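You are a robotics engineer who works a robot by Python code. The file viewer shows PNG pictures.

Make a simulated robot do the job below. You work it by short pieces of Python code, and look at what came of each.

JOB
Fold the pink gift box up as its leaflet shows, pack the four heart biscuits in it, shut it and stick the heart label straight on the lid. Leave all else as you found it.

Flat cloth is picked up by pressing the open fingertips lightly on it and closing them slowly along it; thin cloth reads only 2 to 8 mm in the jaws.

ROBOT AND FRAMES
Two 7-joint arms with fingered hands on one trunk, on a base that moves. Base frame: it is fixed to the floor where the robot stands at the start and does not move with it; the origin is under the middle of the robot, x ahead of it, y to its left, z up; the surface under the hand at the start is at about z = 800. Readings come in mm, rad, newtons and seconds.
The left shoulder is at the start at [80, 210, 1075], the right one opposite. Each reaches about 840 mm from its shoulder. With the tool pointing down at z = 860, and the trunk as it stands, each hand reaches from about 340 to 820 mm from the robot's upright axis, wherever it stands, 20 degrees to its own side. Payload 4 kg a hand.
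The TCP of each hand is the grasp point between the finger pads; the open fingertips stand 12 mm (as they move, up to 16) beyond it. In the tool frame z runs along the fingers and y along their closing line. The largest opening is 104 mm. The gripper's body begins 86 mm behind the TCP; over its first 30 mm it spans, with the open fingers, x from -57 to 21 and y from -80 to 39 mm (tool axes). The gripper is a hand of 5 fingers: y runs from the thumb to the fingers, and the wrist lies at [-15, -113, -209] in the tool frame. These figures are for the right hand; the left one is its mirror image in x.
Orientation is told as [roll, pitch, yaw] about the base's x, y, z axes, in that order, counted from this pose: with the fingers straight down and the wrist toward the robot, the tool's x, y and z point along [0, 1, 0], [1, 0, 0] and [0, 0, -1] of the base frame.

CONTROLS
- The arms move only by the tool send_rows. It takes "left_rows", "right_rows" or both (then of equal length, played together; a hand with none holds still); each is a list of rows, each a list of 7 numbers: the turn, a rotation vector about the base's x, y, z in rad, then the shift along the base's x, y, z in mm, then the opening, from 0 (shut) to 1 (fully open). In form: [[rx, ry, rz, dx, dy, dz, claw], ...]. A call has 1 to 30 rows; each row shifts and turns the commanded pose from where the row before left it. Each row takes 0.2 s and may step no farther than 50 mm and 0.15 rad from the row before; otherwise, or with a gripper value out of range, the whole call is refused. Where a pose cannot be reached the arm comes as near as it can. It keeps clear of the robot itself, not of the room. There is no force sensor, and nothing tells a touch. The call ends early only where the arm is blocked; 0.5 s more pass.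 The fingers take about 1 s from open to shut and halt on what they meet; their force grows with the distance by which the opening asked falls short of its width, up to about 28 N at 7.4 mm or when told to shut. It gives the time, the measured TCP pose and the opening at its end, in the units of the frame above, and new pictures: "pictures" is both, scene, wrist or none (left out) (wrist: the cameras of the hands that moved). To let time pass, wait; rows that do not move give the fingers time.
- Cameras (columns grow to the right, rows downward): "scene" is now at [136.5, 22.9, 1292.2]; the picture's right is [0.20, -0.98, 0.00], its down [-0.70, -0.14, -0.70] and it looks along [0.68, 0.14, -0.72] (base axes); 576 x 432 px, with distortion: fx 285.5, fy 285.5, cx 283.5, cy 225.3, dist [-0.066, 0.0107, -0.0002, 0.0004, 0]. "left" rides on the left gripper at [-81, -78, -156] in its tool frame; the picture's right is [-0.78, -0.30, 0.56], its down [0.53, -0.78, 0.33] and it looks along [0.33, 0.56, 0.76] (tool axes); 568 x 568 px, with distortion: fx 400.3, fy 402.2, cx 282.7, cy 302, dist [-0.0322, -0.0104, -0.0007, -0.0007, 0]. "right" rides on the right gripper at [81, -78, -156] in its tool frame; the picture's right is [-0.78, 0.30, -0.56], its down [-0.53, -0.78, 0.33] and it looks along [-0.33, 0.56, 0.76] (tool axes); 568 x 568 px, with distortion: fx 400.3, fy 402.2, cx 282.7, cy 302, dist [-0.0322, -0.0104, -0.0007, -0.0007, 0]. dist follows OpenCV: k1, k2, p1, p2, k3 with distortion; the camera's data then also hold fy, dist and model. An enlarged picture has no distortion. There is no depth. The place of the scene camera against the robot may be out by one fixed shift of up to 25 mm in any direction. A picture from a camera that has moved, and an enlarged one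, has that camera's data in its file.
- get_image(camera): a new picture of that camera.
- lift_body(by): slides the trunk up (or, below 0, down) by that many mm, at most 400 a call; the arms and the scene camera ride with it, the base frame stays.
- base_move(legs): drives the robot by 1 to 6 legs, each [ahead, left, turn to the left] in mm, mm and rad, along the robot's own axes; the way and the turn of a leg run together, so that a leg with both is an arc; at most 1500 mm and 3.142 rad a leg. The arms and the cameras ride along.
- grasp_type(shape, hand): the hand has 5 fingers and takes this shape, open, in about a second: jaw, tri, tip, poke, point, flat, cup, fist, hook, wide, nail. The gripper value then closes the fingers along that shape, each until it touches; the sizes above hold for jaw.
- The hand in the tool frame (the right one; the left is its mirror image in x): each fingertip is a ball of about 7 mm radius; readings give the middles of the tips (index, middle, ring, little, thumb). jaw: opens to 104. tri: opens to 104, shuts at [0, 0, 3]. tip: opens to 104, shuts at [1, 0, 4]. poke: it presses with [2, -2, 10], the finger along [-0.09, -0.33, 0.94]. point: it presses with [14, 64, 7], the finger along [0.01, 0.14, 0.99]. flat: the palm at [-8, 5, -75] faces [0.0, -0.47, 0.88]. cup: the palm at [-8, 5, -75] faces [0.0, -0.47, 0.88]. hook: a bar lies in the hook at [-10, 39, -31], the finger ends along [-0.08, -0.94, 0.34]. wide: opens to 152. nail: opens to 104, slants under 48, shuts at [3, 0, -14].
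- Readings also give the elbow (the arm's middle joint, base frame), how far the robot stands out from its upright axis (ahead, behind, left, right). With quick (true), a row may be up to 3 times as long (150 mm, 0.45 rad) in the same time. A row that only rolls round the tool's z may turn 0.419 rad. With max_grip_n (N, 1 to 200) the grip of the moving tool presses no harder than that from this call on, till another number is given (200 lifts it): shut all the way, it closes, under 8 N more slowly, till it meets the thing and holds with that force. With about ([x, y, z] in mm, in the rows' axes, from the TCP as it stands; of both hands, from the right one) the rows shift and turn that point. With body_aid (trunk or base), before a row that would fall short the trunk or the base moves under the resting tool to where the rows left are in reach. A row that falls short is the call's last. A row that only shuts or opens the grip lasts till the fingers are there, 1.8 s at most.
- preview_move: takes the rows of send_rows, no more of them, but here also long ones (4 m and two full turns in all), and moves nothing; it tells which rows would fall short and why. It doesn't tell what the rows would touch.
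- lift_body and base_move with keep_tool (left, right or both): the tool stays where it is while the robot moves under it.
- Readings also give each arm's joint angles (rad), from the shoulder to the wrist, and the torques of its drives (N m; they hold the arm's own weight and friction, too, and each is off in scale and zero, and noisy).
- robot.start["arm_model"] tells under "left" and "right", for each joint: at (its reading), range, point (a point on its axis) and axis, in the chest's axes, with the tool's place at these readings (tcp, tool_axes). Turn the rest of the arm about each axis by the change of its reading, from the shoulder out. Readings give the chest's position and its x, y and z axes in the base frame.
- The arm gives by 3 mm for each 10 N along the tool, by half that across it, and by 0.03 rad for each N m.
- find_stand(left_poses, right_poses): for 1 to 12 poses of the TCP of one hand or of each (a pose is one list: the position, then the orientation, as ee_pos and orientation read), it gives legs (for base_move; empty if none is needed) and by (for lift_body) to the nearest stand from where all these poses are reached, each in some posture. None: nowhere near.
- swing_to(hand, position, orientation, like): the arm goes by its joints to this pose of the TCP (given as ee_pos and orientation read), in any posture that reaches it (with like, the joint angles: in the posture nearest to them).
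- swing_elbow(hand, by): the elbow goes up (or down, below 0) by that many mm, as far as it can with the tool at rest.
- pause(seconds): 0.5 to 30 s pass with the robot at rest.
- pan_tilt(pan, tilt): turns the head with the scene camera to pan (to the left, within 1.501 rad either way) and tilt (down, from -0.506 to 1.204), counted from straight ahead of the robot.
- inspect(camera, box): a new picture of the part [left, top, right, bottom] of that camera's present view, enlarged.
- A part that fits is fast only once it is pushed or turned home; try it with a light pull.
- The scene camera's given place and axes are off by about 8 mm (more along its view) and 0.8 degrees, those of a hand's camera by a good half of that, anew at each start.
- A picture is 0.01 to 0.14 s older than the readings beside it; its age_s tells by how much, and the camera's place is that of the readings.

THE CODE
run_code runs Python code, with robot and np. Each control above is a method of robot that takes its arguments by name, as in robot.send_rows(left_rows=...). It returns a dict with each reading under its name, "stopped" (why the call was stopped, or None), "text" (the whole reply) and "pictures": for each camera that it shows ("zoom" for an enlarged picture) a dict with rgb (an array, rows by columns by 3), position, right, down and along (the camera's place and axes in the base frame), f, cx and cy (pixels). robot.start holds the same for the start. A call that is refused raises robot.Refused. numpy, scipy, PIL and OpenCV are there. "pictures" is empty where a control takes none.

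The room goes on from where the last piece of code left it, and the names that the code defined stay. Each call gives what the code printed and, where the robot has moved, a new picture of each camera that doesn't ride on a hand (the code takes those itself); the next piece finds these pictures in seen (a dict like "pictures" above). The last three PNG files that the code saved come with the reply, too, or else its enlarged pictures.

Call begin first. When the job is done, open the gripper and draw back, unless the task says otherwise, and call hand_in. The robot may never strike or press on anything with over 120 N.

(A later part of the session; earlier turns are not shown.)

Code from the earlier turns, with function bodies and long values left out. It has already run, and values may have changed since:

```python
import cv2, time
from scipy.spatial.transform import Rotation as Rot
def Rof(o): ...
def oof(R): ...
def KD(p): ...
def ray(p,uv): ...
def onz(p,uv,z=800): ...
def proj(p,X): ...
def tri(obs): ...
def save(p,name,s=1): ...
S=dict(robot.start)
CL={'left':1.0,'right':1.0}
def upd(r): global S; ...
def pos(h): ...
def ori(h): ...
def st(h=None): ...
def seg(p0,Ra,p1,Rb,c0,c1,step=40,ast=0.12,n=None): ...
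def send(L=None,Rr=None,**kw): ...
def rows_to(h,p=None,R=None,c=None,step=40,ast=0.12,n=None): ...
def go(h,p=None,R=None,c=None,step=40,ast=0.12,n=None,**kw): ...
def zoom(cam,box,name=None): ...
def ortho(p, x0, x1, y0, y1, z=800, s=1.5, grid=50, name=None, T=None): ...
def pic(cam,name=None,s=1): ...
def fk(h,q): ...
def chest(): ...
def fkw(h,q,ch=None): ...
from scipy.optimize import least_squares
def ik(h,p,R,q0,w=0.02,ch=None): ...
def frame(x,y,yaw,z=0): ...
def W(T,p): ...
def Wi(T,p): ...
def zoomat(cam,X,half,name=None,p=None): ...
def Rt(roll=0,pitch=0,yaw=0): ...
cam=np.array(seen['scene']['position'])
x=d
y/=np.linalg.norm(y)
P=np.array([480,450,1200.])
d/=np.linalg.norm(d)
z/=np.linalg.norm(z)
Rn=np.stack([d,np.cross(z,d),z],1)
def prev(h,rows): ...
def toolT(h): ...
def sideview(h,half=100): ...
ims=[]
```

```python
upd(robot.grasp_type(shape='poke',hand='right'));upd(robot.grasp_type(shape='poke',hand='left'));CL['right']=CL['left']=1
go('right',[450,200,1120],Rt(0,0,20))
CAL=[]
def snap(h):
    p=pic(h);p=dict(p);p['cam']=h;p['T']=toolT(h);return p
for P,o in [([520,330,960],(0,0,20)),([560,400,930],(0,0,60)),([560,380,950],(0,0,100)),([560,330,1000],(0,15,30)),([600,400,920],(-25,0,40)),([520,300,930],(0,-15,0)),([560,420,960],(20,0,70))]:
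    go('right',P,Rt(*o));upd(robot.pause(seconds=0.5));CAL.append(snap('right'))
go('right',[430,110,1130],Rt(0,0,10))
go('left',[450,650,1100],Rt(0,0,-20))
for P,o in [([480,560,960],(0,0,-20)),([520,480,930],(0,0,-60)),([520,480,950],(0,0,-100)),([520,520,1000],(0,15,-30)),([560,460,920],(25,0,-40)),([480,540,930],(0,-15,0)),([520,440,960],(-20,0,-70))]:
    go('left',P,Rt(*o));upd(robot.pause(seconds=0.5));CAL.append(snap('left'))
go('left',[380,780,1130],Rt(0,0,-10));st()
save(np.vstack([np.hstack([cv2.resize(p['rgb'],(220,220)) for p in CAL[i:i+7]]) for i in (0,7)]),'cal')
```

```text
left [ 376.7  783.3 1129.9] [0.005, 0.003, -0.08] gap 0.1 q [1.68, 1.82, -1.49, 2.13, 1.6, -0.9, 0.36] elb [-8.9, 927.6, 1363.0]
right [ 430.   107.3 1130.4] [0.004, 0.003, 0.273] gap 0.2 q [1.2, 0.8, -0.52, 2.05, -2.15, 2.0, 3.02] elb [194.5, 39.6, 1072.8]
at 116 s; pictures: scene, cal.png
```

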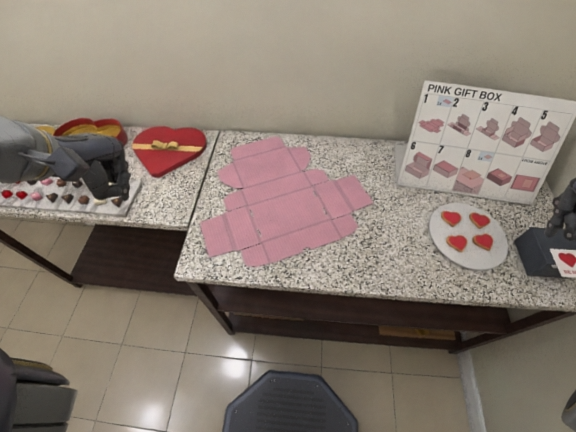

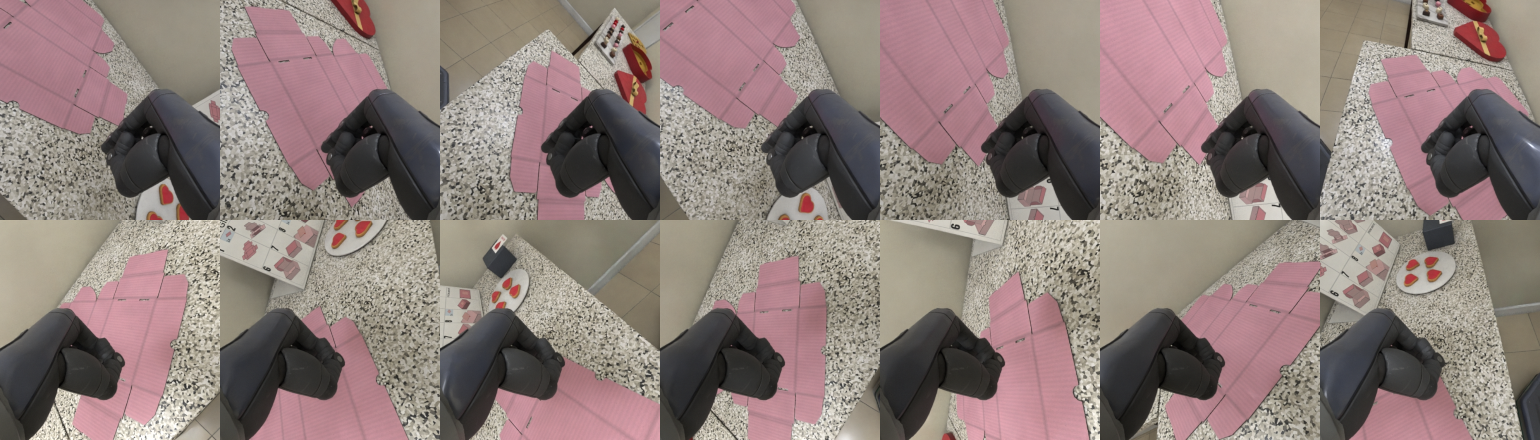

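```python
r=upd(robot.swing_to(hand='right',position=[430,110,1130],orientation=[0,0,0.2],like=[1.57,1.1,-1.05,2.05,1.12,-1.5,0.1])); st('right')
SZ=[]
for box in [[170,190,300,290],[280,190,410,300],[280,125,410,222],[180,120,410,300]]:
    z=dict(zoom('scene',box));z['cam']='scene';SZ.append(z)
def gray(im): return cv2.cvtColor(im,cv2.COLOR_RGB2GRAY).astype('f')
x0,x1,y0,y1=330,1000,100,830
ALL=CAL+SZ
ORT=[ortho(p,x0,x1,y0,y1,s=1,grid=0) for p in ALL]
ref=ORT[-1]
pink=((ref[...,0].astype(int)-ref[...,1])>25)
pink=cv2.dilate(cv2.morphologyEx(pink.astype('u1'),cv2.MORPH_OPEN,np.ones((5,5))),np.ones((7,7)))
G=[cv2.GaussianBlur(gray(o),(0,0),1.0)-cv2.GaussianBlur(gray(o),(0,0),6) for o in ORT]
obs=[];npt=0;PT=[]
hw=18;sr=35
for r_ in range(sr+hw,ref.shape[0]-sr-hw,20):
  for c_ in range(sr+hw,ref.shape[1]-sr-hw,20):
    if pink[r_-hw:r_+hw+1,c_-hw:c_+hw+1].any(): continue
    if ref[r_-hw:r_+hw+1,c_-hw:c_+hw+1].max(2).min()==0: continue
    t=G[-1][r_-hw:r_+hw+1,c_-hw:c_+hw+1]
    if t.std()<8: continue
    X=x1-r_;Y=y1-c_
    if X<400+(450-Y)*0.093+15 or Y>770 or (Y<290 and X>740) or X>930: continue
    o=[]
    for i,g in enumerate(G):
        m=cv2.matchTemplate(g[r_-hw-sr:r_+hw+sr+1,c_-hw-sr:c_+hw+sr+1],t,cv2.TM_CCOEFF_NORMED)
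        _,mx,_,(a,b)=cv2.minMaxLoc(m)
        if mx>0.62 and 0<a<2*sr and 0<b<2*sr:
            da=(m[b,a-1]-m[b,a+1])/(2*(m[b,a-1]-2*m[b,a]+m[b,a+1]));db=(m[b-1,a]-m[b+1,a])/(2*(m[b-1,a]-2*m[b,a]+m[b+1,a]))
            Xw=np.array([X-(b+db-sr),Y-(a+da-sr),800.])
            o.append((i,Xw))
    if len(o)>=3:
        for i,Xw in o: obs.append((npt,i,Xw))
        npt+=1
print(npt,len(obs),np.bincount([o[1] for o in obs]))
```

```text
right [ 429.6  108.  1129.4] [0.003, 0.001, 0.201] gap 0.2 q [1.58, 1.09, -1.02, 2.09, 1.24, -1.62, 0.14] elb [114.2, -31.1, 1145.8]
208 2066 [136  75 120 135 110 110  73 141 123  93 179 123  98 105  18 124  95 208]
at 122 s; pictures: scene, 122_zoom.png, 123_zoom.png, 124_zoom.png
```

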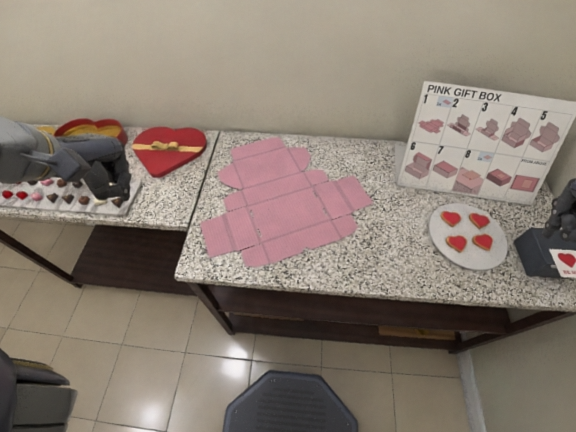

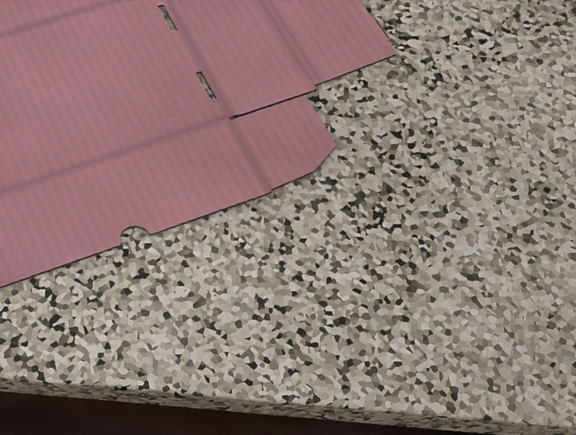

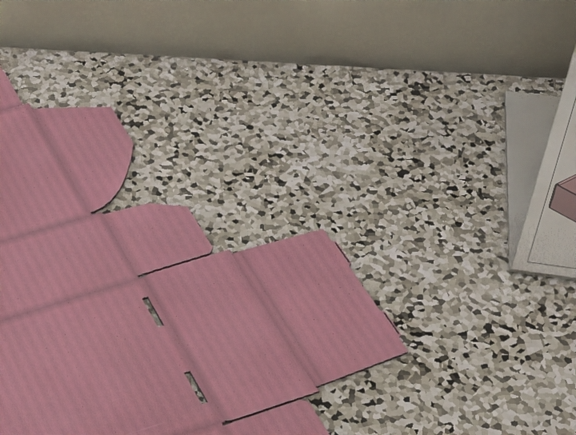

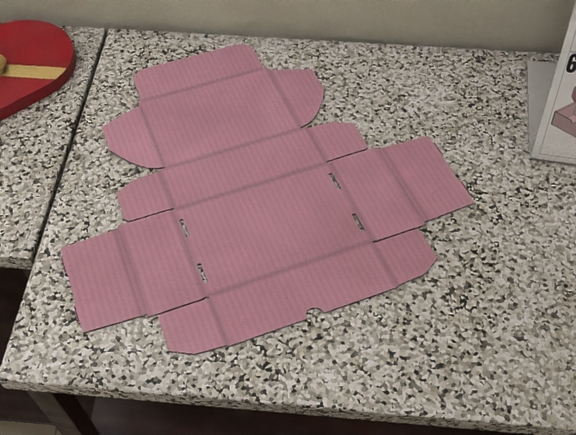

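```python
def camR(p): return np.stack([p['right'],p['down'],p['along']],1).astype(float)
cams=['left','right','scene']
O_pt=np.array([o[0] for o in obs]);O_im=np.array([o[1] for o in obs])
Rs=np.array([camR(p) for p in ALL]);Ps=np.array([p['position'] for p in ALL],float)
O_dir=np.array([Rs[i].T@(X-Ps[i]) for _,i,X in obs]);O_dir/=np.linalg.norm(O_dir,axis=1)[:,None]
ci=np.array([cams.index(p['cam']) for p in ALL])
def ground(x):
    C=x[:18].reshape(3,6);zt=800+x[18];E=x[19:].reshape(len(CAL),6)
    Rc=np.array([Rs[i]@Rot.from_rotvec(C[ci[i],:3]/100+(E[i,:3]/100 if i<len(CAL) else 0)).as_matrix() for i in range(len(ALL))])
    Pc=np.array([Ps[i]+Rs[i]@(C[ci[i],3:]+(E[i,3:] if i<len(CAL) else 0)) for i in range(len(ALL))])
    v=np.einsum('nij,nj->ni',Rc[O_im],O_dir);o=Pc[O_im]
    return (o+v*((zt-o[:,2])/v[:,2])[:,None])[:,:2]
def res(x):
    g=ground(x);m=np.stack([np.bincount(O_pt,g[:,k])/np.bincount(O_pt) for k in (0,1)],1)
    C=x[:18].reshape(3,6);E=x[19:].reshape(len(CAL),6)
    return np.r_[((g-m[O_pt])/1.0).ravel(),(C[:2,:3]/0.5).ravel(),(C[:2,3:]/3).ravel(),C[2,:3]/1.0,C[2,3:]/15,(E[:,:3]/0.12).ravel(),(E[:,3:]/0.4).ravel()]
s=least_squares(res,np.zeros(19+6*len(CAL)),loss='soft_l1')
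np.set_printoptions(precision=2)
print(s.x[:18].reshape(3,6),s.x[18]);print(s.x[19:].reshape(-1,6))
rr=res(s.x)[:2*len(obs)];print(np.median(abs(rr)),np.percentile(abs(rr),95))
print(np.sqrt(np.diag(np.linalg.inv(s.jac.T@s.jac)))[:19])
COR={c:s.x[6*i:6*i+6].copy() for i,c in enumerate(cams)}
np.set_printoptions(precision=1)
```

```text
[[  0.08  -0.02   0.05   2.63  -5.38 126.34]
 [  0.05  -0.    -0.05  -7.21 -60.12 134.05]
 [ -0.03  -0.03  -0.08  58.04 -54.5  598.33]] 210.3051493174417
[[  0.    -0.    -0.   -52.94 -23.89   0.05]
 [  0.     0.    -0.     3.4   -0.05 -15.62]
 [  0.     0.    -0.    46.38 -18.06  50.92]
 [  0.    -0.    -0.   -81.01  -9.68   5.4 ]
 [ -0.     0.     0.     1.02  23.4  -68.68]
 [ -0.     0.     0.    -0.02  20.56 -68.2 ]
 [ -0.    -0.    -0.   -28.17  20.81  21.98]
 [  0.     0.     0.    21.98 -58.12  16.59]
 [ -0.    -0.     0.   -25.15   1.4  -10.66]
 [  0.    -0.    -0.   -26.84  -0.09  15.84]
 [  0.     0.     0.    33.53  -0.66  34.7 ]
 [ -0.    -0.     0.   -51.09  53.51 -38.2 ]
 [  0.     0.     0.     7.52 -52.21  -0.41]
 [ -0.     0.    -0.     0.04  36.86  -0.06]]
0.038157847543033085 0.19909618703488238
[0.51 0.5  0.49 2.69 3.77 4.78 0.5  0.5  0.49 6.81 1.12 4.96 0.98 0.99 0.94 2.81 4.46 6.15 7.46]
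at 122 s; pictures: none, as the robot has not moved
```

```python
def res(x):
    C=x[:18].reshape(3,6);zt=800+x[18];E=x[19:].reshape(len(CAL),6)
    Rc=np.array([Rs[i]@Rot.from_rotvec(C[ci[i],:3]/100+(E[i,:3]/100 if i<len(CAL) else 0)).as_matrix() for i in range(len(ALL))])
    Pc=np.array([Ps[i]+Rs[i]@(C[ci[i],3:]+(E[i,3:] if i<len(CAL) else 0)) for i in range(len(ALL))])
    v=np.einsum('nij,nj->ni',Rc[O_im],O_dir);o=Pc[O_im]
    t=(zt-o[:,2])/v[:,2]
    g=(o+v*t[:,None])
    m=np.stack([np.bincount(O_pt,g[:,k])/np.bincount(O_pt) for k in (0,1,2)],1)
    d=m[O_pt]-o;d/=np.linalg.norm(d,axis=1)[:,None]
    return np.r_[((d-v)/0.002).ravel(),(C[:2,:3]/0.5).ravel(),(C[:2,3:]/3).ravel(),C[2,:3]/1.0,C[2,3:]/15,(E[:,:3]/0.12).ravel(),(E[:,3:]/0.4).ravel()]
s=least_squares(res,np.zeros(19+6*len(CAL)))
np.set_printoptions(precision=2)
print(s.x[:18].reshape(3,6),s.x[18]);print(s.x[19:].reshape(-1,6))
rr=res(s.x)[:3*len(obs)];print(np.median(abs(rr)),np.percentile(abs(rr),95),abs(rr).max())
print(np.sqrt(np.diag(np.linalg.inv(s.jac.T@s.jac)))[:19])
COR={c:s.x[6*i:6*i+6].copy() for i,c in enumerate(cams)}
np.set_printoptions(precision=1)
```

```text
[[  4.21  -0.72   0.54  10.07   4.08  23.02]
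 [ -1.46   2.92  -1.33 -16.77  -1.06  22.03]
 [  1.47   2.5   -0.46 -13.92   3.76  79.95]] 13.764925248442125
[[-0.51 -0.08  0.42  4.53 -3.88 -5.84]
 [ 1.67 -0.11 -1.34 -2.7   1.91  4.69]
 [-0.07  0.12 -0.82 -1.71 -5.62  3.31]
 [-0.77 -0.4   0.8   2.09 -2.46 -5.92]
 [-0.34 -0.1   0.67  2.82  3.87  2.06]
 [-0.55  1.25  1.2  -1.2   2.96 -4.51]
 [ 0.49 -0.5  -1.01 -4.13  3.19  6.6 ]
 [-0.25  0.36 -0.21  6.53 -5.88  6.74]
 [ 0.14  0.21 -0.71 -2.85  0.01 -8.99]
 [ 0.32 -1.63 -0.24 -3.28  1.25 -1.72]
 [-0.89  0.17 -0.42  4.87 -3.05 -0.57]
 [-1.46 -0.18  1.2  -7.45 -7.58  1.16]
 [ 2.57  0.99  1.26  3.88 11.6  10.27]
 [-0.18  0.03 -0.85 -1.53  3.73 -6.47]]
1.623535811366858 18.75711234987833 79.7410638084667
[0.09 0.08 0.1  0.43 0.36 0.5  0.09 0.09 0.09 0.44 0.32 0.49 0.12 0.14 0.1  1.03 0.95 1.41 0.68]
at 122 s; pictures: none, as the robot has not moved
```

```python
refX={k:X for k,i,X in obs if i==len(ALL)-1}
good=[]
for i in range(len(ALL)):
    oo=[o for o in obs if o[1]==i and o[0] in refX]
    a=np.array([o[2][:2] for o in oo]);b=np.array([refX[o[0]][:2] for o in oo])
    H,m=cv2.findHomography(a,b,cv2.RANSAC,1.0)
    m=m.ravel()>0;print(i,m.sum(),len(m),np.median((a-b)[m],0))
    good+= [o for o,k in zip(oo,m) if k]
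ids={k:j for j,k in enumerate(sorted({o[0] for o in good}))}
O_pt=np.array([ids[o[0]] for o in good]);O_im=np.array([o[1] for o in good])
O_dir=np.array([Rs[i].T@(X-Ps[i]) for _,i,X in good]);O_dir/=np.linalg.norm(O_dir,axis=1)[:,None]
s=least_squares(res,np.zeros(19+6*len(CAL)))
np.set_printoptions(precision=2)
print(s.x[:18].reshape(3,6),s.x[18]);print(s.x[19:].reshape(-1,6))
rr=res(s.x)[:3*len(good)];print(np.median(abs(rr)),np.percentile(abs(rr),95),abs(rr).max())
print(np.sqrt(np.diag(np.linalg.inv(s.jac.T@s.jac)))[:19])
COR={c:s.x[6*i:6*i+6].copy() for i,c in enumerate(cams)}
np.set_printoptions(precision=1)
```

```text
0 124 136 [ 7.1 17.5]
1 42 75 [11.1 18.2]
2 66 120 [10.9 20.3]
3 127 135 [ 7.2 19.2]
4 82 110 [10.1 17.9]
5 84 110 [ 6.2 19.8]
6 46 73 [10.4 18.1]
7 121 141 [ 6.8 23.7]
8 121 123 [10.9 22.8]
9 82 93 [11.8 22.4]
10 164 179 [ 7.4 22.8]
11 95 123 [ 2.4 23.9]
12 80 98 [ 8.7 21.4]
13 93 105 [10.9 23.2]
14 11 18 [-0.3 -0.3]
15 121 124 [-0.3 -0.2]
16 91 95 [-0.3 -0.3]
17 208 208 [0. 0.]
[[  0.43  -0.29   0.61  -0.58   0.75  -6.48]
 [  0.41   0.16  -0.31   0.05  -1.43  -1.28]
 [  0.25  -0.37   0.56 -13.56 -11.22  12.87]] 1.0320802027834772
[[ 0.1  -0.14  0.09 -0.4  -0.72  0.74]
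 [ 0.08 -0.09 -0.03 -0.31 -0.29 -0.04]
 [-0.2   0.03 -0.06  0.13  0.75 -0.2 ]
 [-0.02  0.06 -0.03  0.3  -0.03  0.47]
 [-0.01 -0.19  0.01 -0.42 -0.08  0.36]
 [ 0.    0.17  0.01  0.28  0.28 -0.81]
 [ 0.07  0.16 -0.    0.41  0.06 -0.55]
 [-0.04  0.12  0.11  0.57  0.07  0.26]
 [ 0.   -0.07  0.06 -0.32  0.67 -0.9 ]
 [ 0.04  0.1  -0.06  0.36 -0.45  0.04]
 [-0.04 -0.11  0.02 -0.24 -0.02  0.39]
 [ 0.05 -0.24 -0.14 -0.74 -0.21 -0.23]
 [-0.15  0.04  0.1  -0.13  0.57 -0.07]
 [ 0.16  0.15 -0.06  0.48 -0.62  0.4 ]]
0.04837455497461174 0.17838379891489536 0.6906277352779696
[0.12 0.1  0.14 0.52 0.48 0.62 0.13 0.12 0.13 0.6  0.41 0.59 0.14 0.17 0.14 1.34 1.21 1.8  0.83]
at 122 s; pictures: none, as the robot has not moved
```

```python
def fix(p,cam):
    p=dict(p);c=COR[cam];Rm=camR(p)
    p['position']=np.array(p['position'],float)+Rm@c[3:]
    Rn=Rm@Rot.from_rotvec(c[:3]/100).as_matrix()
    p['right'],p['down'],p['along']=Rn.T
    p['cam']=cam
    return p
def pic(cam,name=None,s=1):
    p=fix(robot.get_image(camera=cam)['pictures'][cam],cam)
    if name: save(p,name,s)
    return p
def zoom(cam,box,name=None):
    p=fix(robot.inspect(camera=cam,box=[int(round(b)) for b in box])['pictures']['zoom'],cam)
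    if name: save(p,name)
    return p
ZT=801.0
p=pic('scene');P_START=p
TT=frame(0,0,0)
z=zoom('scene',[170,90,576,395]);Z_START=z
ortho(z,300,1100,-350,900,z=ZT,s=1.2,name='o');
```

```text
at 122 s; pictures: o.png
```

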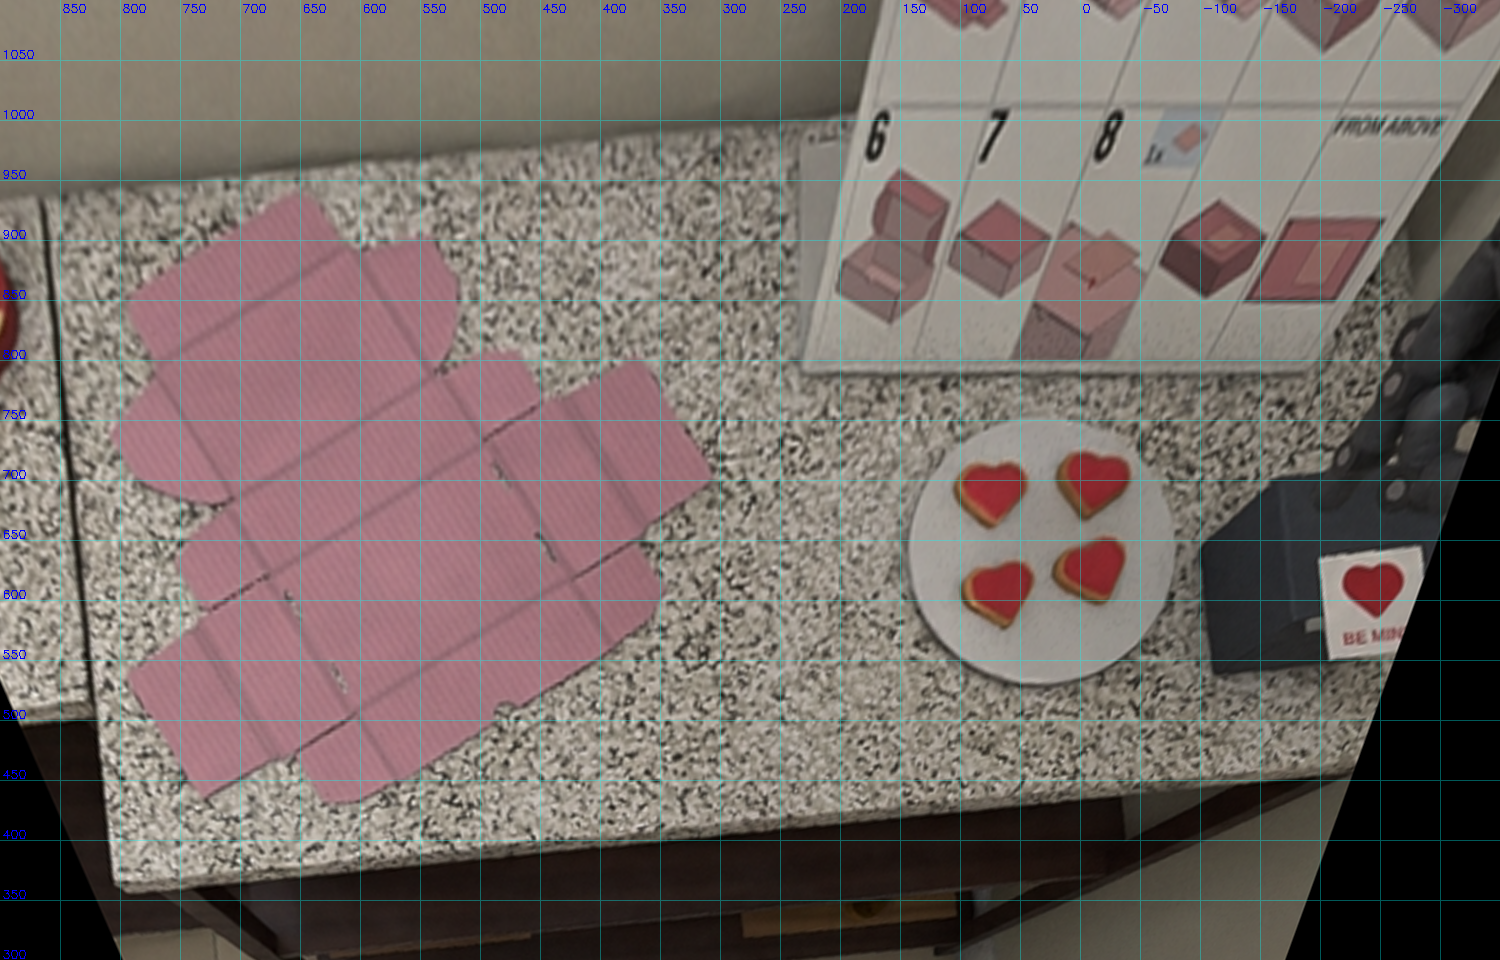

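```python
def hinge(p,a,deg):
    Rm=Rot.from_rotvec(np.array(a,float)*np.radians(deg)).as_matrix();T=np.eye(4);T[:3,:3]=Rm;T[:3,3]=np.array(p,float)-Rm@np.array(p,float);return T
D=dict(hx=66.5,hy=108.5,H=69,ey=105.5,ear=62,lid=130,ly=98,dust=60,tuck=62,ty=93,side=70,strip=7,inner=67)
def model(A={}):
    g=lambda k:A.get(k,0);d=D;hx,hy,H=d['hx'],d['hy'],d['H'];P={}
    def add(n,T,pts): P[n]=(np.c_[np.array(pts,float),np.zeros(len(pts)),np.ones(len(pts))]@T.T)[:,:3]
    I=np.eye(4)
    add('base',I,[(-hx,-hy),(hx,-hy),(hx,hy),(-hx,hy)])
    for n,s in (('F',-1),('B',1)):
        T=hinge([s*hx,0,0],[0,-s,0],g(n));ey=d['ey']
        add(n,T,[(s*hx,-ey),(s*(hx+H),-ey),(s*(hx+H),ey),(s*hx,ey)])
        for m,t in (('L',1),('R',-1)):
            Te=T@hinge([0,t*ey,0],[t,0,0],g(n+m));e=ey+d['ear']
            add(n+m,Te,[(s*(hx+3),t*ey),(s*(hx+3),t*e),(s*(hx+51),t*e),(s*(hx+64),t*(e-25)),(s*(hx+H-2),t*ey)])
    x0=hx+H;x1=x0+d['lid'];ly=d['ly']
    Tl=T@hinge([x0,0,0],[0,-1,0],g('lid'))
    add('lid',Tl,[(x0,-ly),(x1,-ly),(x1,ly),(x0,ly)])
    ty=d['ty'];x2=x1+d['tuck']
    add('T',Tl@hinge([x1,0,0],[0,-1,0],g('T')),[(x1,-ty),(x2-16,-ty),(x2-5,-ty+5),(x2,-ty+17),(x2,ty-17),(x2-5,ty-5),(x2-16,ty),(x1,ty)])
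    for m,t in (('L',1),('R',-1)):
        e=ly+d['dust']
        add('D'+m,Tl@hinge([0,t*ly,0],[t,0,0],g('D'+m)),[(x0+2,t*ly),(x0+8,t*(ly+20)),(x0+28,t*(ly+42)),(x0+58,t*e),(x0+103,t*e),(x0+122,t*ly)])
        T=hinge([0,t*hy,0],[t,0,0],g('S'+m));y1=hy+d['side'];y2=y1+d['strip'];y3=y2+d['inner']
        add('S'+m,T,[(-68,t*hy),(-68,t*y1),(68,t*y1),(68,t*hy)])
        T=T@hinge([0,t*y1,0],[t,0,0],g('I'+m)/2)
        add('s'+m,T,[(-64,t*y1),(-64,t*y2),(64,t*y2),(64,t*y1)])
        T=T@hinge([0,t*y2,0],[t,0,0],g('I'+m)/2)
        add('I'+m,T,[(-64,t*y2),(-61,t*y3),(61,t*y3),(64,t*y2)])
        for s in(1,-1): add('slot'+m+str(s),I,[(s*21,t*100),(s*49,t*100),(s*49,t*105),(s*21,t*105)])
    return P
def overlay(p,TB,A={},name=None,s=2,extra=None):
    im=cv2.resize(p['rgb'],None,fx=s,fy=s,interpolation=cv2.INTER_CUBIC)
    for n,pts in model(A).items():
        uv=(proj(p,pts@TB[:3,:3].T+TB[:3,3])+0.5)*s-0.5
        cv2.polylines(im,[np.round(uv*8).astype('i')],True,(0,255,0),1,cv2.LINE_AA,3)
    if extra is not None:
        for uv in (proj(p,extra)+0.5)*s-0.5: cv2.circle(im,tuple(int(round(u)) for u in uv),3,(255,255,0),-1)
    if name: save(im,name)
    return im
def pinkmask(im):
    im=im.astype('f');return ((im[...,0]-im[...,1])/(im.sum(2)+1)>0.06)&(im[...,2]>im[...,1]*0.98)&(im[...,1]>im[...,0]*0.5)
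from scipy.optimize import minimize
def fitflat(p,x,y,yaw):
    m=cv2.GaussianBlur(pinkmask(p['rgb']).astype('f'),(0,0),1)
    def cost(v):
        T=frame(v[0],v[1],np.radians(v[2]/3),ZT+1.5);im=np.zeros((m.shape[0]*2,m.shape[1]*2),'u1')
        for n,pts in model().items():
            cv2.fillPoly(im,[np.round(((proj(p,pts@T[:3,:3].T+T[:3,3])+.5)*2-.5)*16).astype('i')],255,cv2.LINE_8,4)
        return ((cv2.GaussianBlur(cv2.resize(im,None,fx=.5,fy=.5,interpolation=cv2.INTER_AREA).astype('f')/255,(0,0),1)-m)**2).sum()
    v0=np.array([x,y,yaw*3.]);r=minimize(cost,v0,method='Nelder-Mead',options=dict(initial_simplex=np.vstack([v0,v0+8*np.eye(3)]),xatol=.1))
    print(r.x[:2],r.x[2]/3,r.fun);return frame(r.x[0],r.x[1],np.radians(r.x[2]/3),ZT+1.5)
z=zoom('scene',[195,130,385,272])
TB=fitflat(z,617,552,32);overlay(z,TB,name='o');
```

```text
[618.1 549.4] 31.947487738079904 625.5321044921875
at 122 s; pictures: o.png
```

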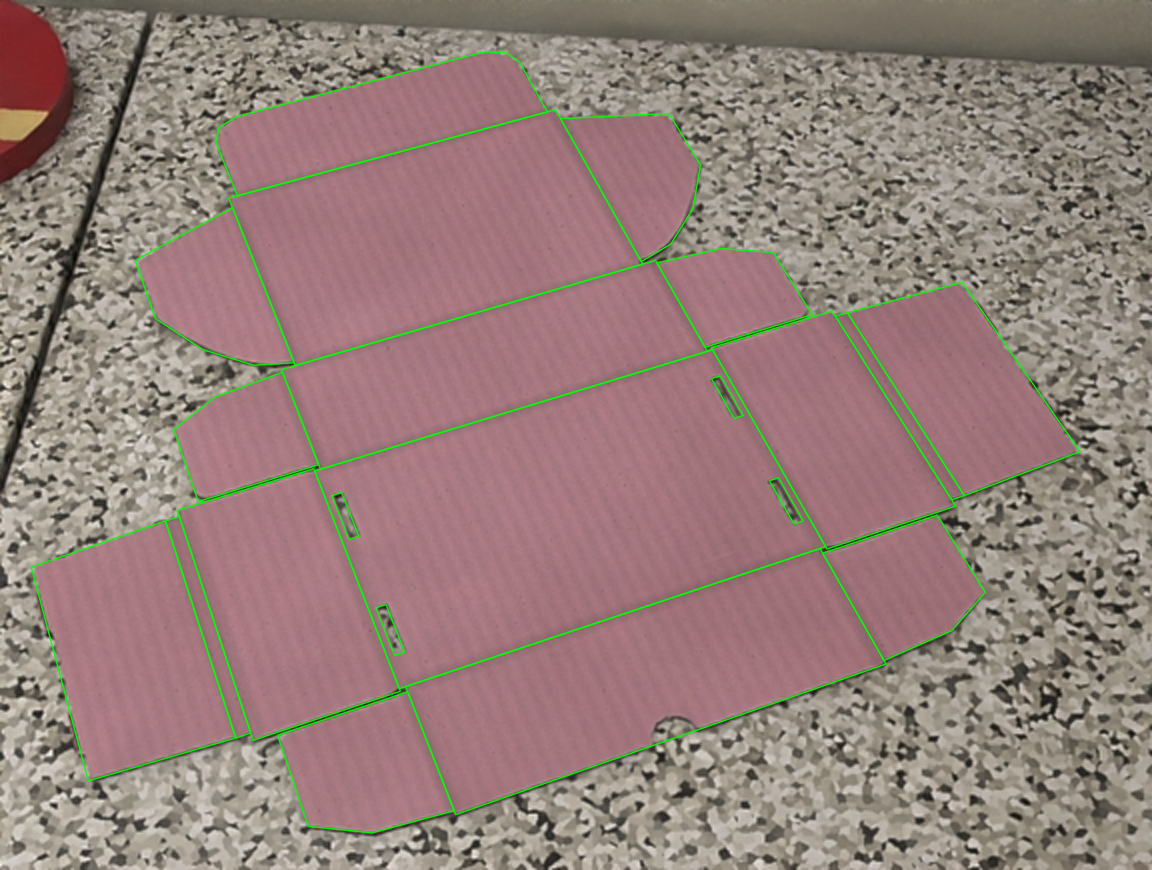

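```python
def shape(h,s):
    upd(robot.grasp_type(shape=s,hand=h));CL[h]=1.0
def tips(h): return np.array(S[h+'_fingertips'])@ori(h).T+pos(h)
def rel(h,d,c=None,rv=(0,0,0),n=1,**kw):
    rows=[list(np.array(rv,float)/n)+list(np.array(d,float)/n)+[CL[h] if c is None else c]]*n
    return send(L=rows,**kw) if h=='left' else send(Rr=rows,**kw)
shape('left','tip')
Pc=W(TB,[20,0,0])
go('left',[Pc[0],Pc[1],900],Rt(0,0,-20));go('left',[Pc[0],Pc[1],822],Rt(0,0,-20));st('left')
for i in range(11):
    rel('left',[0,0,-1.2]);print(i,pos('left'),tips('left')[[0,4],2],S['left_fingertips'][0],S['left_fingertips'][4],S['left_joint torques'],S['t'])
```

```text
left [635.6 561.  822.8] [-0.007, -0.002, -0.258] gap 97.9 q [0.29, 1.14, -1.88, 0.86, 1.0, -0.48, 0.64] elb [316.6, 770.0, 1173.8]
0 [635.7 562.2 821.2] [820.1 819.8] [-0.2, 58.0, 1.3] [0.5, -58.3, 1.2] [-0.68, 14.5, 3.91, 1.39, -0.08, 0.71, 0.09] 128.6
1 [635.4 562.9 818.6] [817.5 817.2] [-0.2, 58.0, 1.3] [0.5, -58.3, 1.2] [-0.01, 14.45, 3.88, 1.29, -0.01, 0.73, 0.08] 129.3
2 [635.9 563.  818.2] [817.1 816.8] [-0.2, 58.0, 1.3] [0.5, -58.3, 1.2] [-0.46, 14.89, 3.72, 1.85, -0.12, 0.63, 0.14] 130.9
3 [635.  563.3 817.7] [816.6 816.3] [-0.2, 58.0, 1.3] [0.5, -58.3, 1.2] [-0.79, 14.19, 3.77, 1.67, -0.15, 0.63, 0.19] 131.7
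4 [633.8 562.  816.2] [815.1 814.8] [-0.2, 58.0, 1.3] [0.5, -58.3, 1.2] [-0.85, 14.31, 3.93, 1.1, -0.04, 0.72, 0.09] 132.4
5 [635.1 563.4 816.2] [815.1 814.8] [-0.2, 58.0, 1.3] [0.5, -58.3, 1.2] [-0.61, 14.19, 3.83, 1.19, -0.02, 0.71, 0.11] 133.1
6 [636.2 563.3 813. ] [811.9 811.6] [-0.2, 58.0, 1.3] [0.5, -58.3, 1.2] [-0.74, 14.45, 3.84, 1.3, -0.06, 0.71, 0.11] 133.9
7 [633.8 562.6 813.6] [812.3 812.4] [-0.2, 58.0, 1.3] [0.5, -58.3, 1.2] [-0.45, 14.15, 3.75, 1.18, -0.1, 0.69, 0.13] 134.5
8 [634.7 562.3 811.6] [810.3 810.6] [-0.2, 58.0, 1.3] [0.0, -60.4, 1.0] [-0.98, 14.0, 3.34, 1.33, 0.03, 0.59, 0.05] 135.3
9 [633.  563.  811.9] [810.1 810.4] [1.0, 59.6, 1.8] [-0.4, -59.2, 1.5] [-0.33, 13.61, 2.94, 1.36, 0.07, 0.34, 0.06] 136.2
10 [633.4 562.8 811.4] [809.3 810.8] [-0.1, 58.6, 2.0] [0.3, -58.3, 0.7] [-1.15, 12.9, 2.69, 1.39, -0.03, 0.4, 0.14] 137.2
at 137 s; pictures: scene
```

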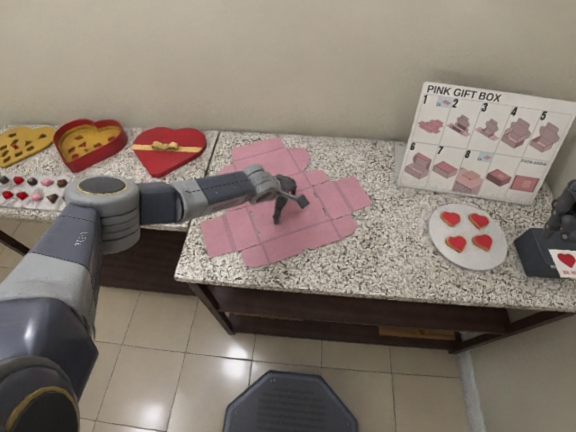

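```python
CMD={}
def sync(h): CMD[h]=[pos(h),ori(h)]
sync('right');CMD['left']=[np.array([634.7,562.8,809.3]),Rt(0,0,-20)]
_send=send
def send(L=None,Rr=None,**kw):
    r=_send(L=L,Rr=Rr,**kw)
    for h,rows in (('left',L),('right',Rr)):
        if not rows: continue
        if r.get('stopped'): sync(h);continue
        for q in rows:
            CMD[h][0]=CMD[h][0]+np.array(q[3:6]);CMD[h][1]=Rot.from_rotvec(q[:3]).as_matrix()@CMD[h][1]
    return r
def rows_path(h,wps,step=40,ast=0.12):
    # wps: list of (p,R,c,[n])
    p0,Ra=CMD[h];c0=CL[h];rows=[]
    for w in wps:
        p,R,c=(list(w)+[None,None])[:3];n=w[3] if len(w)>3 else None
        if p is None:p=p0
        if R is None:R=Ra
        if c is None:c=c0
        p=np.array(p,float);rows+=seg(p0,Ra,p,R,c0,c,step,ast,n);p0,Ra,c0=p,R,c
    return rows
def rows_to(h,p=None,R=None,c=None,step=40,ast=0.12,n=None): return rows_path(h,[(p,R,c,n)],step,ast)
def path(h,wps,step=40,ast=0.12,**kw):
    rows=rows_path(h,wps,step,ast);return send(L=rows,**kw) if h=='left' else send(Rr=rows,**kw)
def both(wl,wr,step=40,ast=0.12,**kw):
    return send(L=rows_path('left',wl,step,ast),Rr=rows_path('right',wr,step,ast),**kw)
def err(h): return pos(h)-CMD[h][0],np.degrees(Rot.from_matrix(ori(h)@CMD[h][1].T).as_rotvec())
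def swing(h,p,R,like):
    r=upd(robot.swing_to(hand=h,position=[float(x) for x in p],orientation=[float(x) for x in oof(R)],like=[float(x) for x in like]));CMD[h]=[np.array(p,float),R.copy()];return r
TY=np.radians(5.16);TT=frame(392,470,TY,ZT)
def carry(h,Tfrom,Tto):
    M=Tto@np.linalg.inv(Tfrom);return W(M,CMD[h][0]),M[:3,:3]@CMD[h][1]
rel('left',[0,0,-1.5]);print(S['left_joint torques'])
rel('left',[-40,-15,0],n=4)
T1=TB.copy();T1[:3,3]+=[-40,-15,0]
Tg=TT@frame(185,20,0,1.5)
p1,R1=carry('left',T1,Tg)
go('left',p1,R1,step=10,ast=0.04);st('left');print(err('left'))
rel('left',[0,0,60],n=3)
go('left',[400,760,1050],Rt(0,0,-20))
z=zoom('scene',[195,140,405,298]);TB=fitflat(z,Tg[0,3],Tg[1,3],6);overlay(z,TB,name='o');
```

```text
[-0.28, 8.81, 0.72, 0.88, 0.14, -0.72, 0.0]
left [597.1 513.1 812.6] [-0.008, -0.015, -0.715] gap 86.2 q [0.28, 1.12, -1.9, 0.86, 1.6, -0.39, -0.27] elb [314.5, 766.6, 1168.3]
(array([1.8, 2.1, 4.8]), array([-0.9, -0.3,  0.5]))
[618.2 549.5] 31.983551758065005 576.427490234375
at 149 s; pictures: scene, o.png
```

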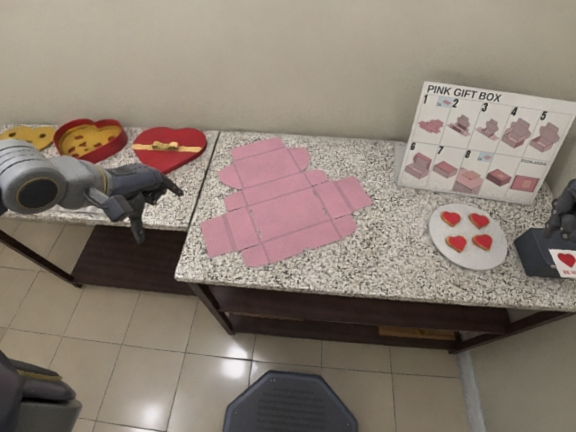

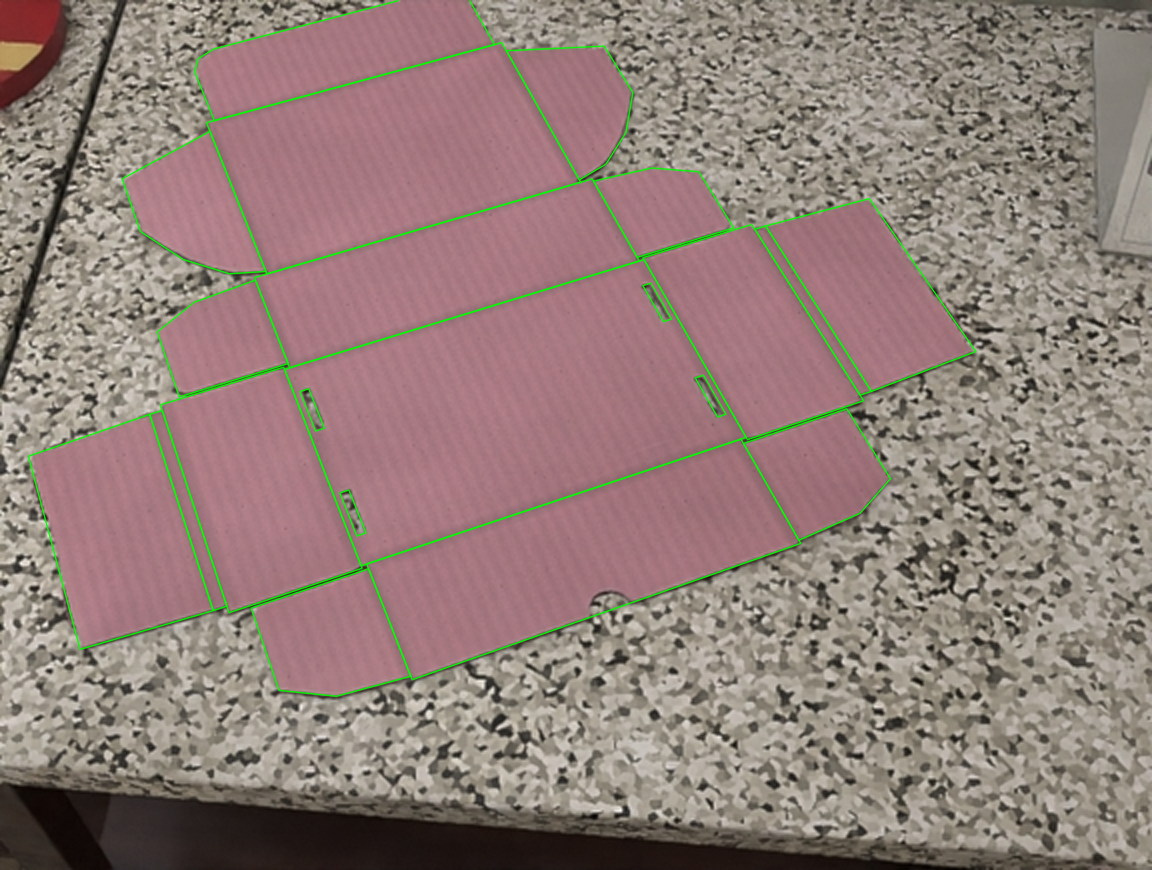

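```python
shape('left','wide');print(S['left_fingertips'])
def tq(h): return np.array(S[h+'_joint torques'])
def fext(h,t0,pt=None):
    # force on the hand from outside, from torque change
    p,R,pts,ax=fkw(h,S[h+'_joint angles']);pt=p if pt is None else pt
    J=np.array([np.cross(ax[i],(pt-pts[i])/1000) for i in range(7)])
    w=1/np.array([.35,.3,.15,.25,.06,.06,.04])
    return -np.linalg.lstsq(J*w[:,None],(tq(h)-t0)*w,rcond=None)[0]
Pc=W(TB,[30,0,0]);Rh=Rt(0,0,0)
tp=np.array(S['left_fingertips']);zt=ZT+1.5+8+tp[:,2].max()
go('left',[Pc[0],Pc[1],880],Rh);go('left',[Pc[0],Pc[1],zt+4],step=20);t0=tq('left');print(err('left'))
for i in range(6):
    rel('left',[0,0,-1.5]);print(i,err('left')[0],tips('left')[:,2],fext('left',t0))
    if fext('left',t0)[2]>6: break
rel('left',[-30,-10,0],n=4);print(fext('left',t0),err('left'),S['left_fingertips'])
z=zoom('scene',[195,140,405,298]);overlay(z,TB,name='o');pic('left','l');
```

```text
[[-5.9, 82.3, -13.5], [11.8, 82.2, -12.7], [28.7, 74.4, -11.9], [46.7, 71.1, -30.3], [0.3, -83.4, -14.0]]
(array([ 0.1, -2.3, -1.6]), array([-0. , -0.1,  0.1]))
0 [-0.7 -1.5 -1.6] [814.2 812.9 816.8 836.4 813.9] [0.6 0.1 0.2]
1 [ 0.2  0.7 -1.3] [813.  811.7 815.7 835.3 812.7] [-1.5  0.4  2.6]
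2 [-2.1  1.1 -1.5] [811.3 810.  814.  833.6 811. ] [-0.6  0.4  1.6]
3 [-1.9  1.1 -0.3] [811.  810.7 813.7 833.3 810.7] [-0.4  0.2  1.5]
4 [-0.2 -0.2  0.6] [810.7 810.4 813.3 832.9 811.4] [-2.   0.4  5.3]
5 [ 0.4 -1.1  1.2] [810.3 810.  812.9 832.4 810. ] [-2.2  1.   7.9]
[3.9 0.8 4.5] (array([ 2.5, -0.3,  1. ]), array([ 0.1, -0.7,  0.2])) [[-5.3, 82.1, -14.4], [11.4, 83.9, -13.9], [28.3, 84.8, -17.0], [44.9, 77.8, -36.6], [-0.9, -84.1, -16.1]]
at 159 s; pictures: scene, o.png, l.png
```

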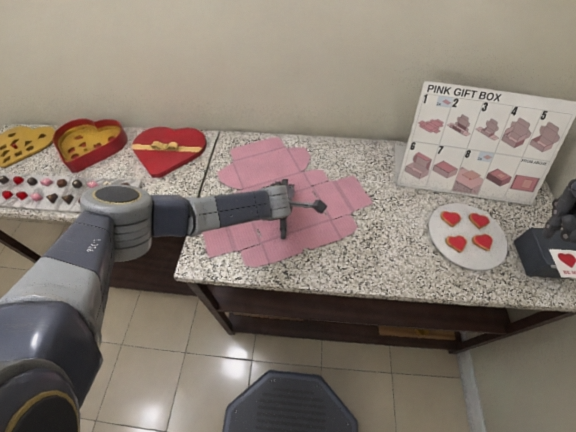

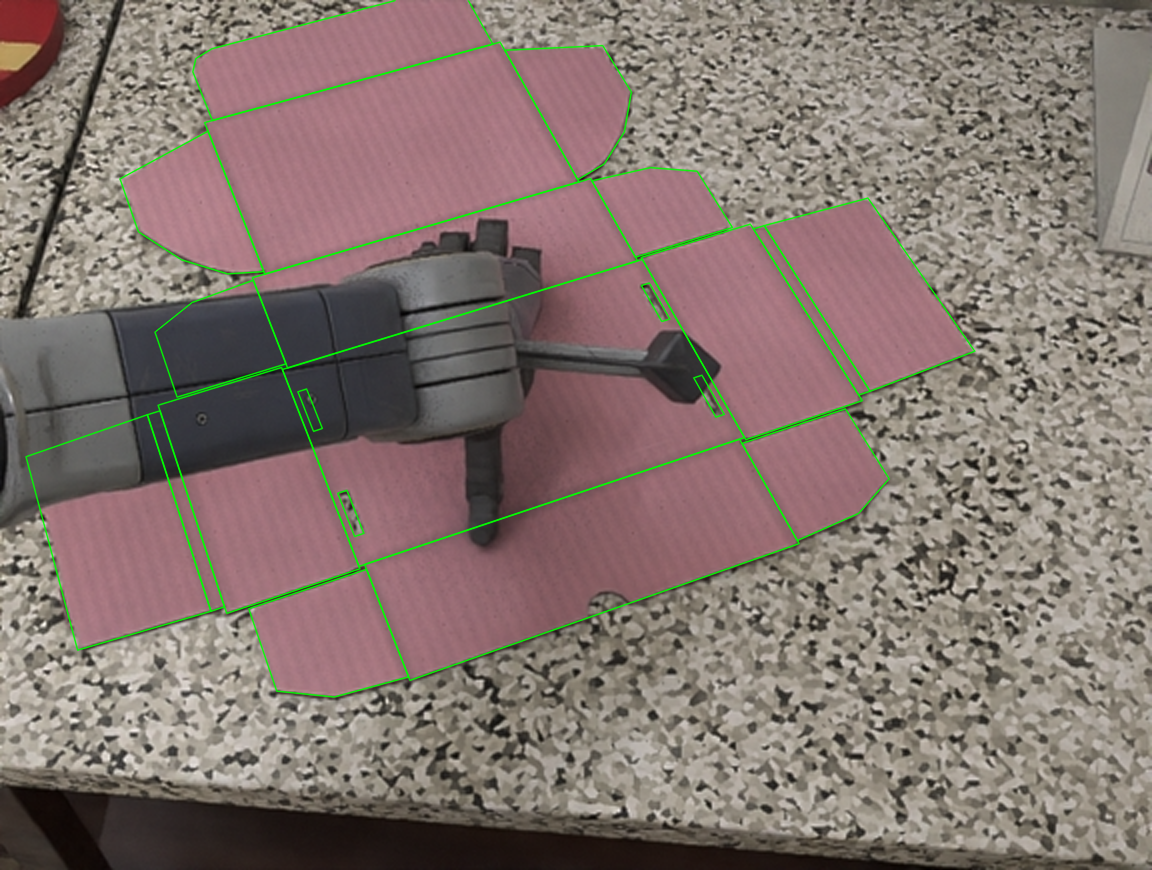

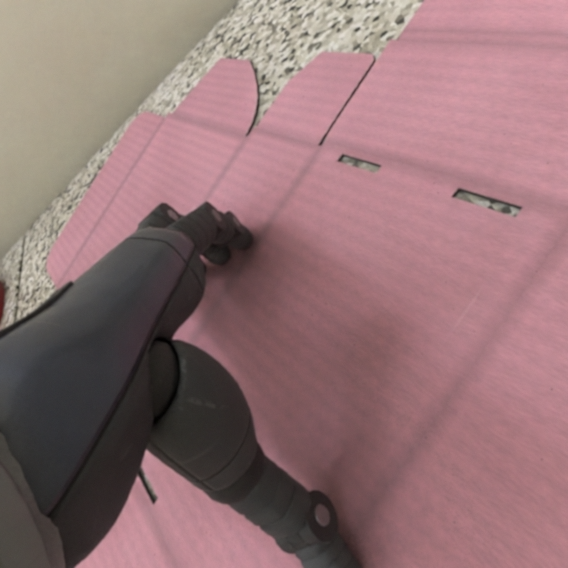

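```python
def byaw(): return np.arctan2(TB[1,0],TB[0,0])
def RB(roll=0,pitch=0,yaw=0): return Rof([np.radians(roll),np.radians(pitch),np.radians(yaw)+byaw()])
def B(x,y,z=0): return W(TB,[x,y,z])
def at(Pw,R,tp): return np.array(Pw,float)-R@np.array(tp,float)
def touch(h,dirv=(0,0,-1),F=4,stepmm=1.0,nmax=12,verbose=True):
    dirv=np.array(dirv,float);t0=tq(h)
    for i in range(nmax):
        rel(h,dirv*stepmm);f=fext(h,t0)
        if verbose: print(i,CMD[h][0],err(h)[0],f)
        if -f@dirv>F: return True
    return False
rel('left',[0,0,70],n=3)
shape('left','poke')
RL=RB(0,0,-80)
go('left',at(B(20,70,60),RL,[-1,0,3]),RL);go('left',at(B(20,70,12),RL,[-1,0,3]),step=20);st('left')
touch('left',F=5)
shape('right','nail');go('right',c=0.43,n=3);print(S['right_fingertips'])
RR=RB(0,-10,0);NT=np.array([1,-22,-7.])
go('right',at(B(-150,-50,120),RR,NT),RR);go('right',at(B(-148,-50,4),RR,NT),step=25);st('right')
touch('right',F=2.5)
print(S['right_fingertips'])
pic('right','r');zoomat('scene',B(-130,-40),60,'z');
```

```text
left [597.1 620.  814.8] [-0.006, -0.003, -0.842] gap 0.1 q [0.5, 1.05, -1.7, 0.78, 1.84, -0.64, -0.94] elb [274.8, 811.8, 1147.5]
0 [598.8 620.1 816.5] [ 0.4  1.3 -2.5] [0.2 0.5 0.5]
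1 [598.8 620.1 815.5] [ 0.5  1.6 -1.9] [0.3 0.2 0.8]
2 [598.8 620.1 814.5] [ 0.3  1.5 -0.9] [-0.1  0.4  1.9]
3 [598.8 620.1 813.5] [ 0.5  0.6 -0.2] [-0.6  1.1  4.9]
4 [598.8 620.1 812.5] [0.7 0.1 0.8] [1.  1.3 4.8]
5 [598.8 620.1 811.5] [0.4 0.3 1.8] [0.2 2.  6.5]
[[1.5, 30.7, -13.8], [-9.4, -4.1, -46.9], [-24.5, -7.0, -55.2], [-37.2, -7.8, -61.5], [0.8, -30.0, -14.7]]
right [536.7 441.5 803.9] [-0.003, -0.172, 0.557] gap 44.6 q [0.7, 0.5, -1.51, 1.32, 0.2, -0.6, 0.42] elb [214.7, 134.6, 1031.5]
0 [539.1 439.9 802.4] [-1.9  2.   1.3] [-1.5 -1.1  1.5]
1 [539.1 439.9 801.4] [-1.6  2.3  3. ] [-2.2 -1.5  2. ]
2 [539.1 439.9 800.4] [-1.6  1.4  1.1] [-2.3 -1.8  2.5]
3 [539.1 439.9 799.4] [0.3 0.4 1.1] [-1.1 -0.9  1. ]
4 [539.1 439.9 798.4] [0.7 0.9 1.8] [-2.  -1.4  1.9]
5 [539.1 439.9 797.4] [-0.7  0.7  3.4] [-1.8 -1.   1.7]
6 [539.1 439.9 796.4] [-0.8  1.4  2.7] [-2.4 -1.7  2.4]
7 [539.1 439.9 795.4] [-0.5  1.4  3.5] [-2.1 -0.8  3.7]
[[1.5, 30.7, -13.8], [-9.4, -4.1, -46.9], [-24.5, -7.0, -55.2], [-37.2, -7.8, -61.5], [0.8, -30.0, -14.7]]
at 182 s; pictures: scene, r.png, z.png
```

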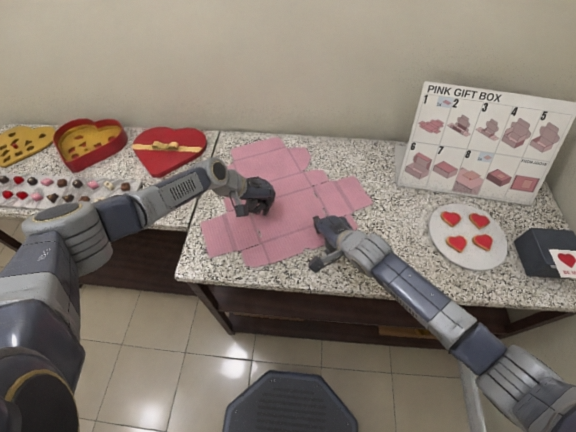

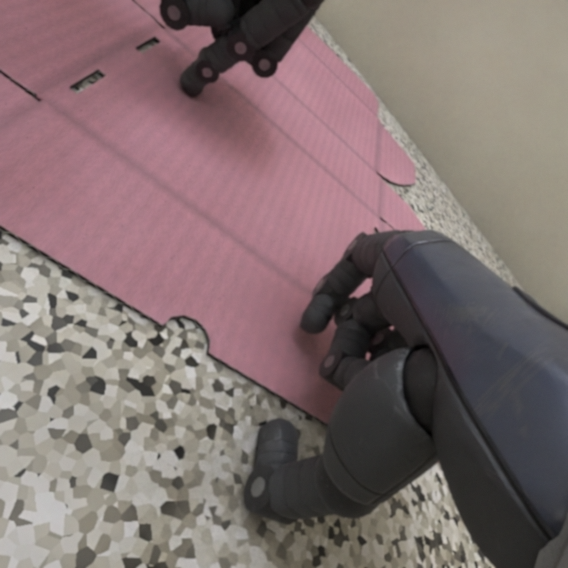

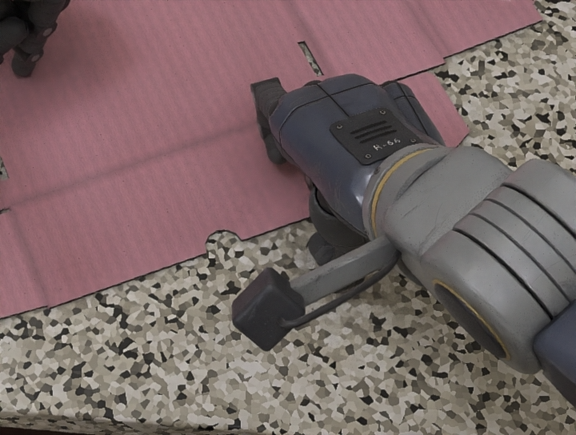

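```python
t0=tq('right')
for i in range(3):
    rel('right',[0,0,-1]);print(err('right')[0],fext('right',t0),S['right_fingertips'][4])
    if fext('right',t0)[2]>2.5:break
ex=TB[:3,0]
ims=[]
for i in range(4):
    rel('right',ex*7,n=2);print(err('right')[0],fext('right',t0),S['right_fingertips'][4])
    ims.append(zoom('right',[170,270,400,540])['rgb'])
save(np.hstack([cv2.resize(i,None,fx=.75,fy=.75) for i in ims]),'r')
```

```text
[-0.5  1.8  4.4] [-0.6 -1.   0.7] [0.8, -30.0, -14.7]
[0.9 1.5 6.2] [-3.6 -3.1  5.8] [0.8, -30.0, -14.7]
[-0.   1.3  3.9] [-4.5 -3.6  6.4] [0.8, -30.0, -14.7]
[-0.2 -0.7  5.2] [-3.2 -2.7  5.1] [0.8, -30.0, -14.7]
[-2.3 -1.   4.2] [-8.5 -5.9  8.8] [0.7, -31.1, -14.8]
[-1.6 -0.6  4.4] [-7.8 -6.3  7.4] [0.4, -29.6, -15.1]
at 186 s; pictures: scene, r.png
```

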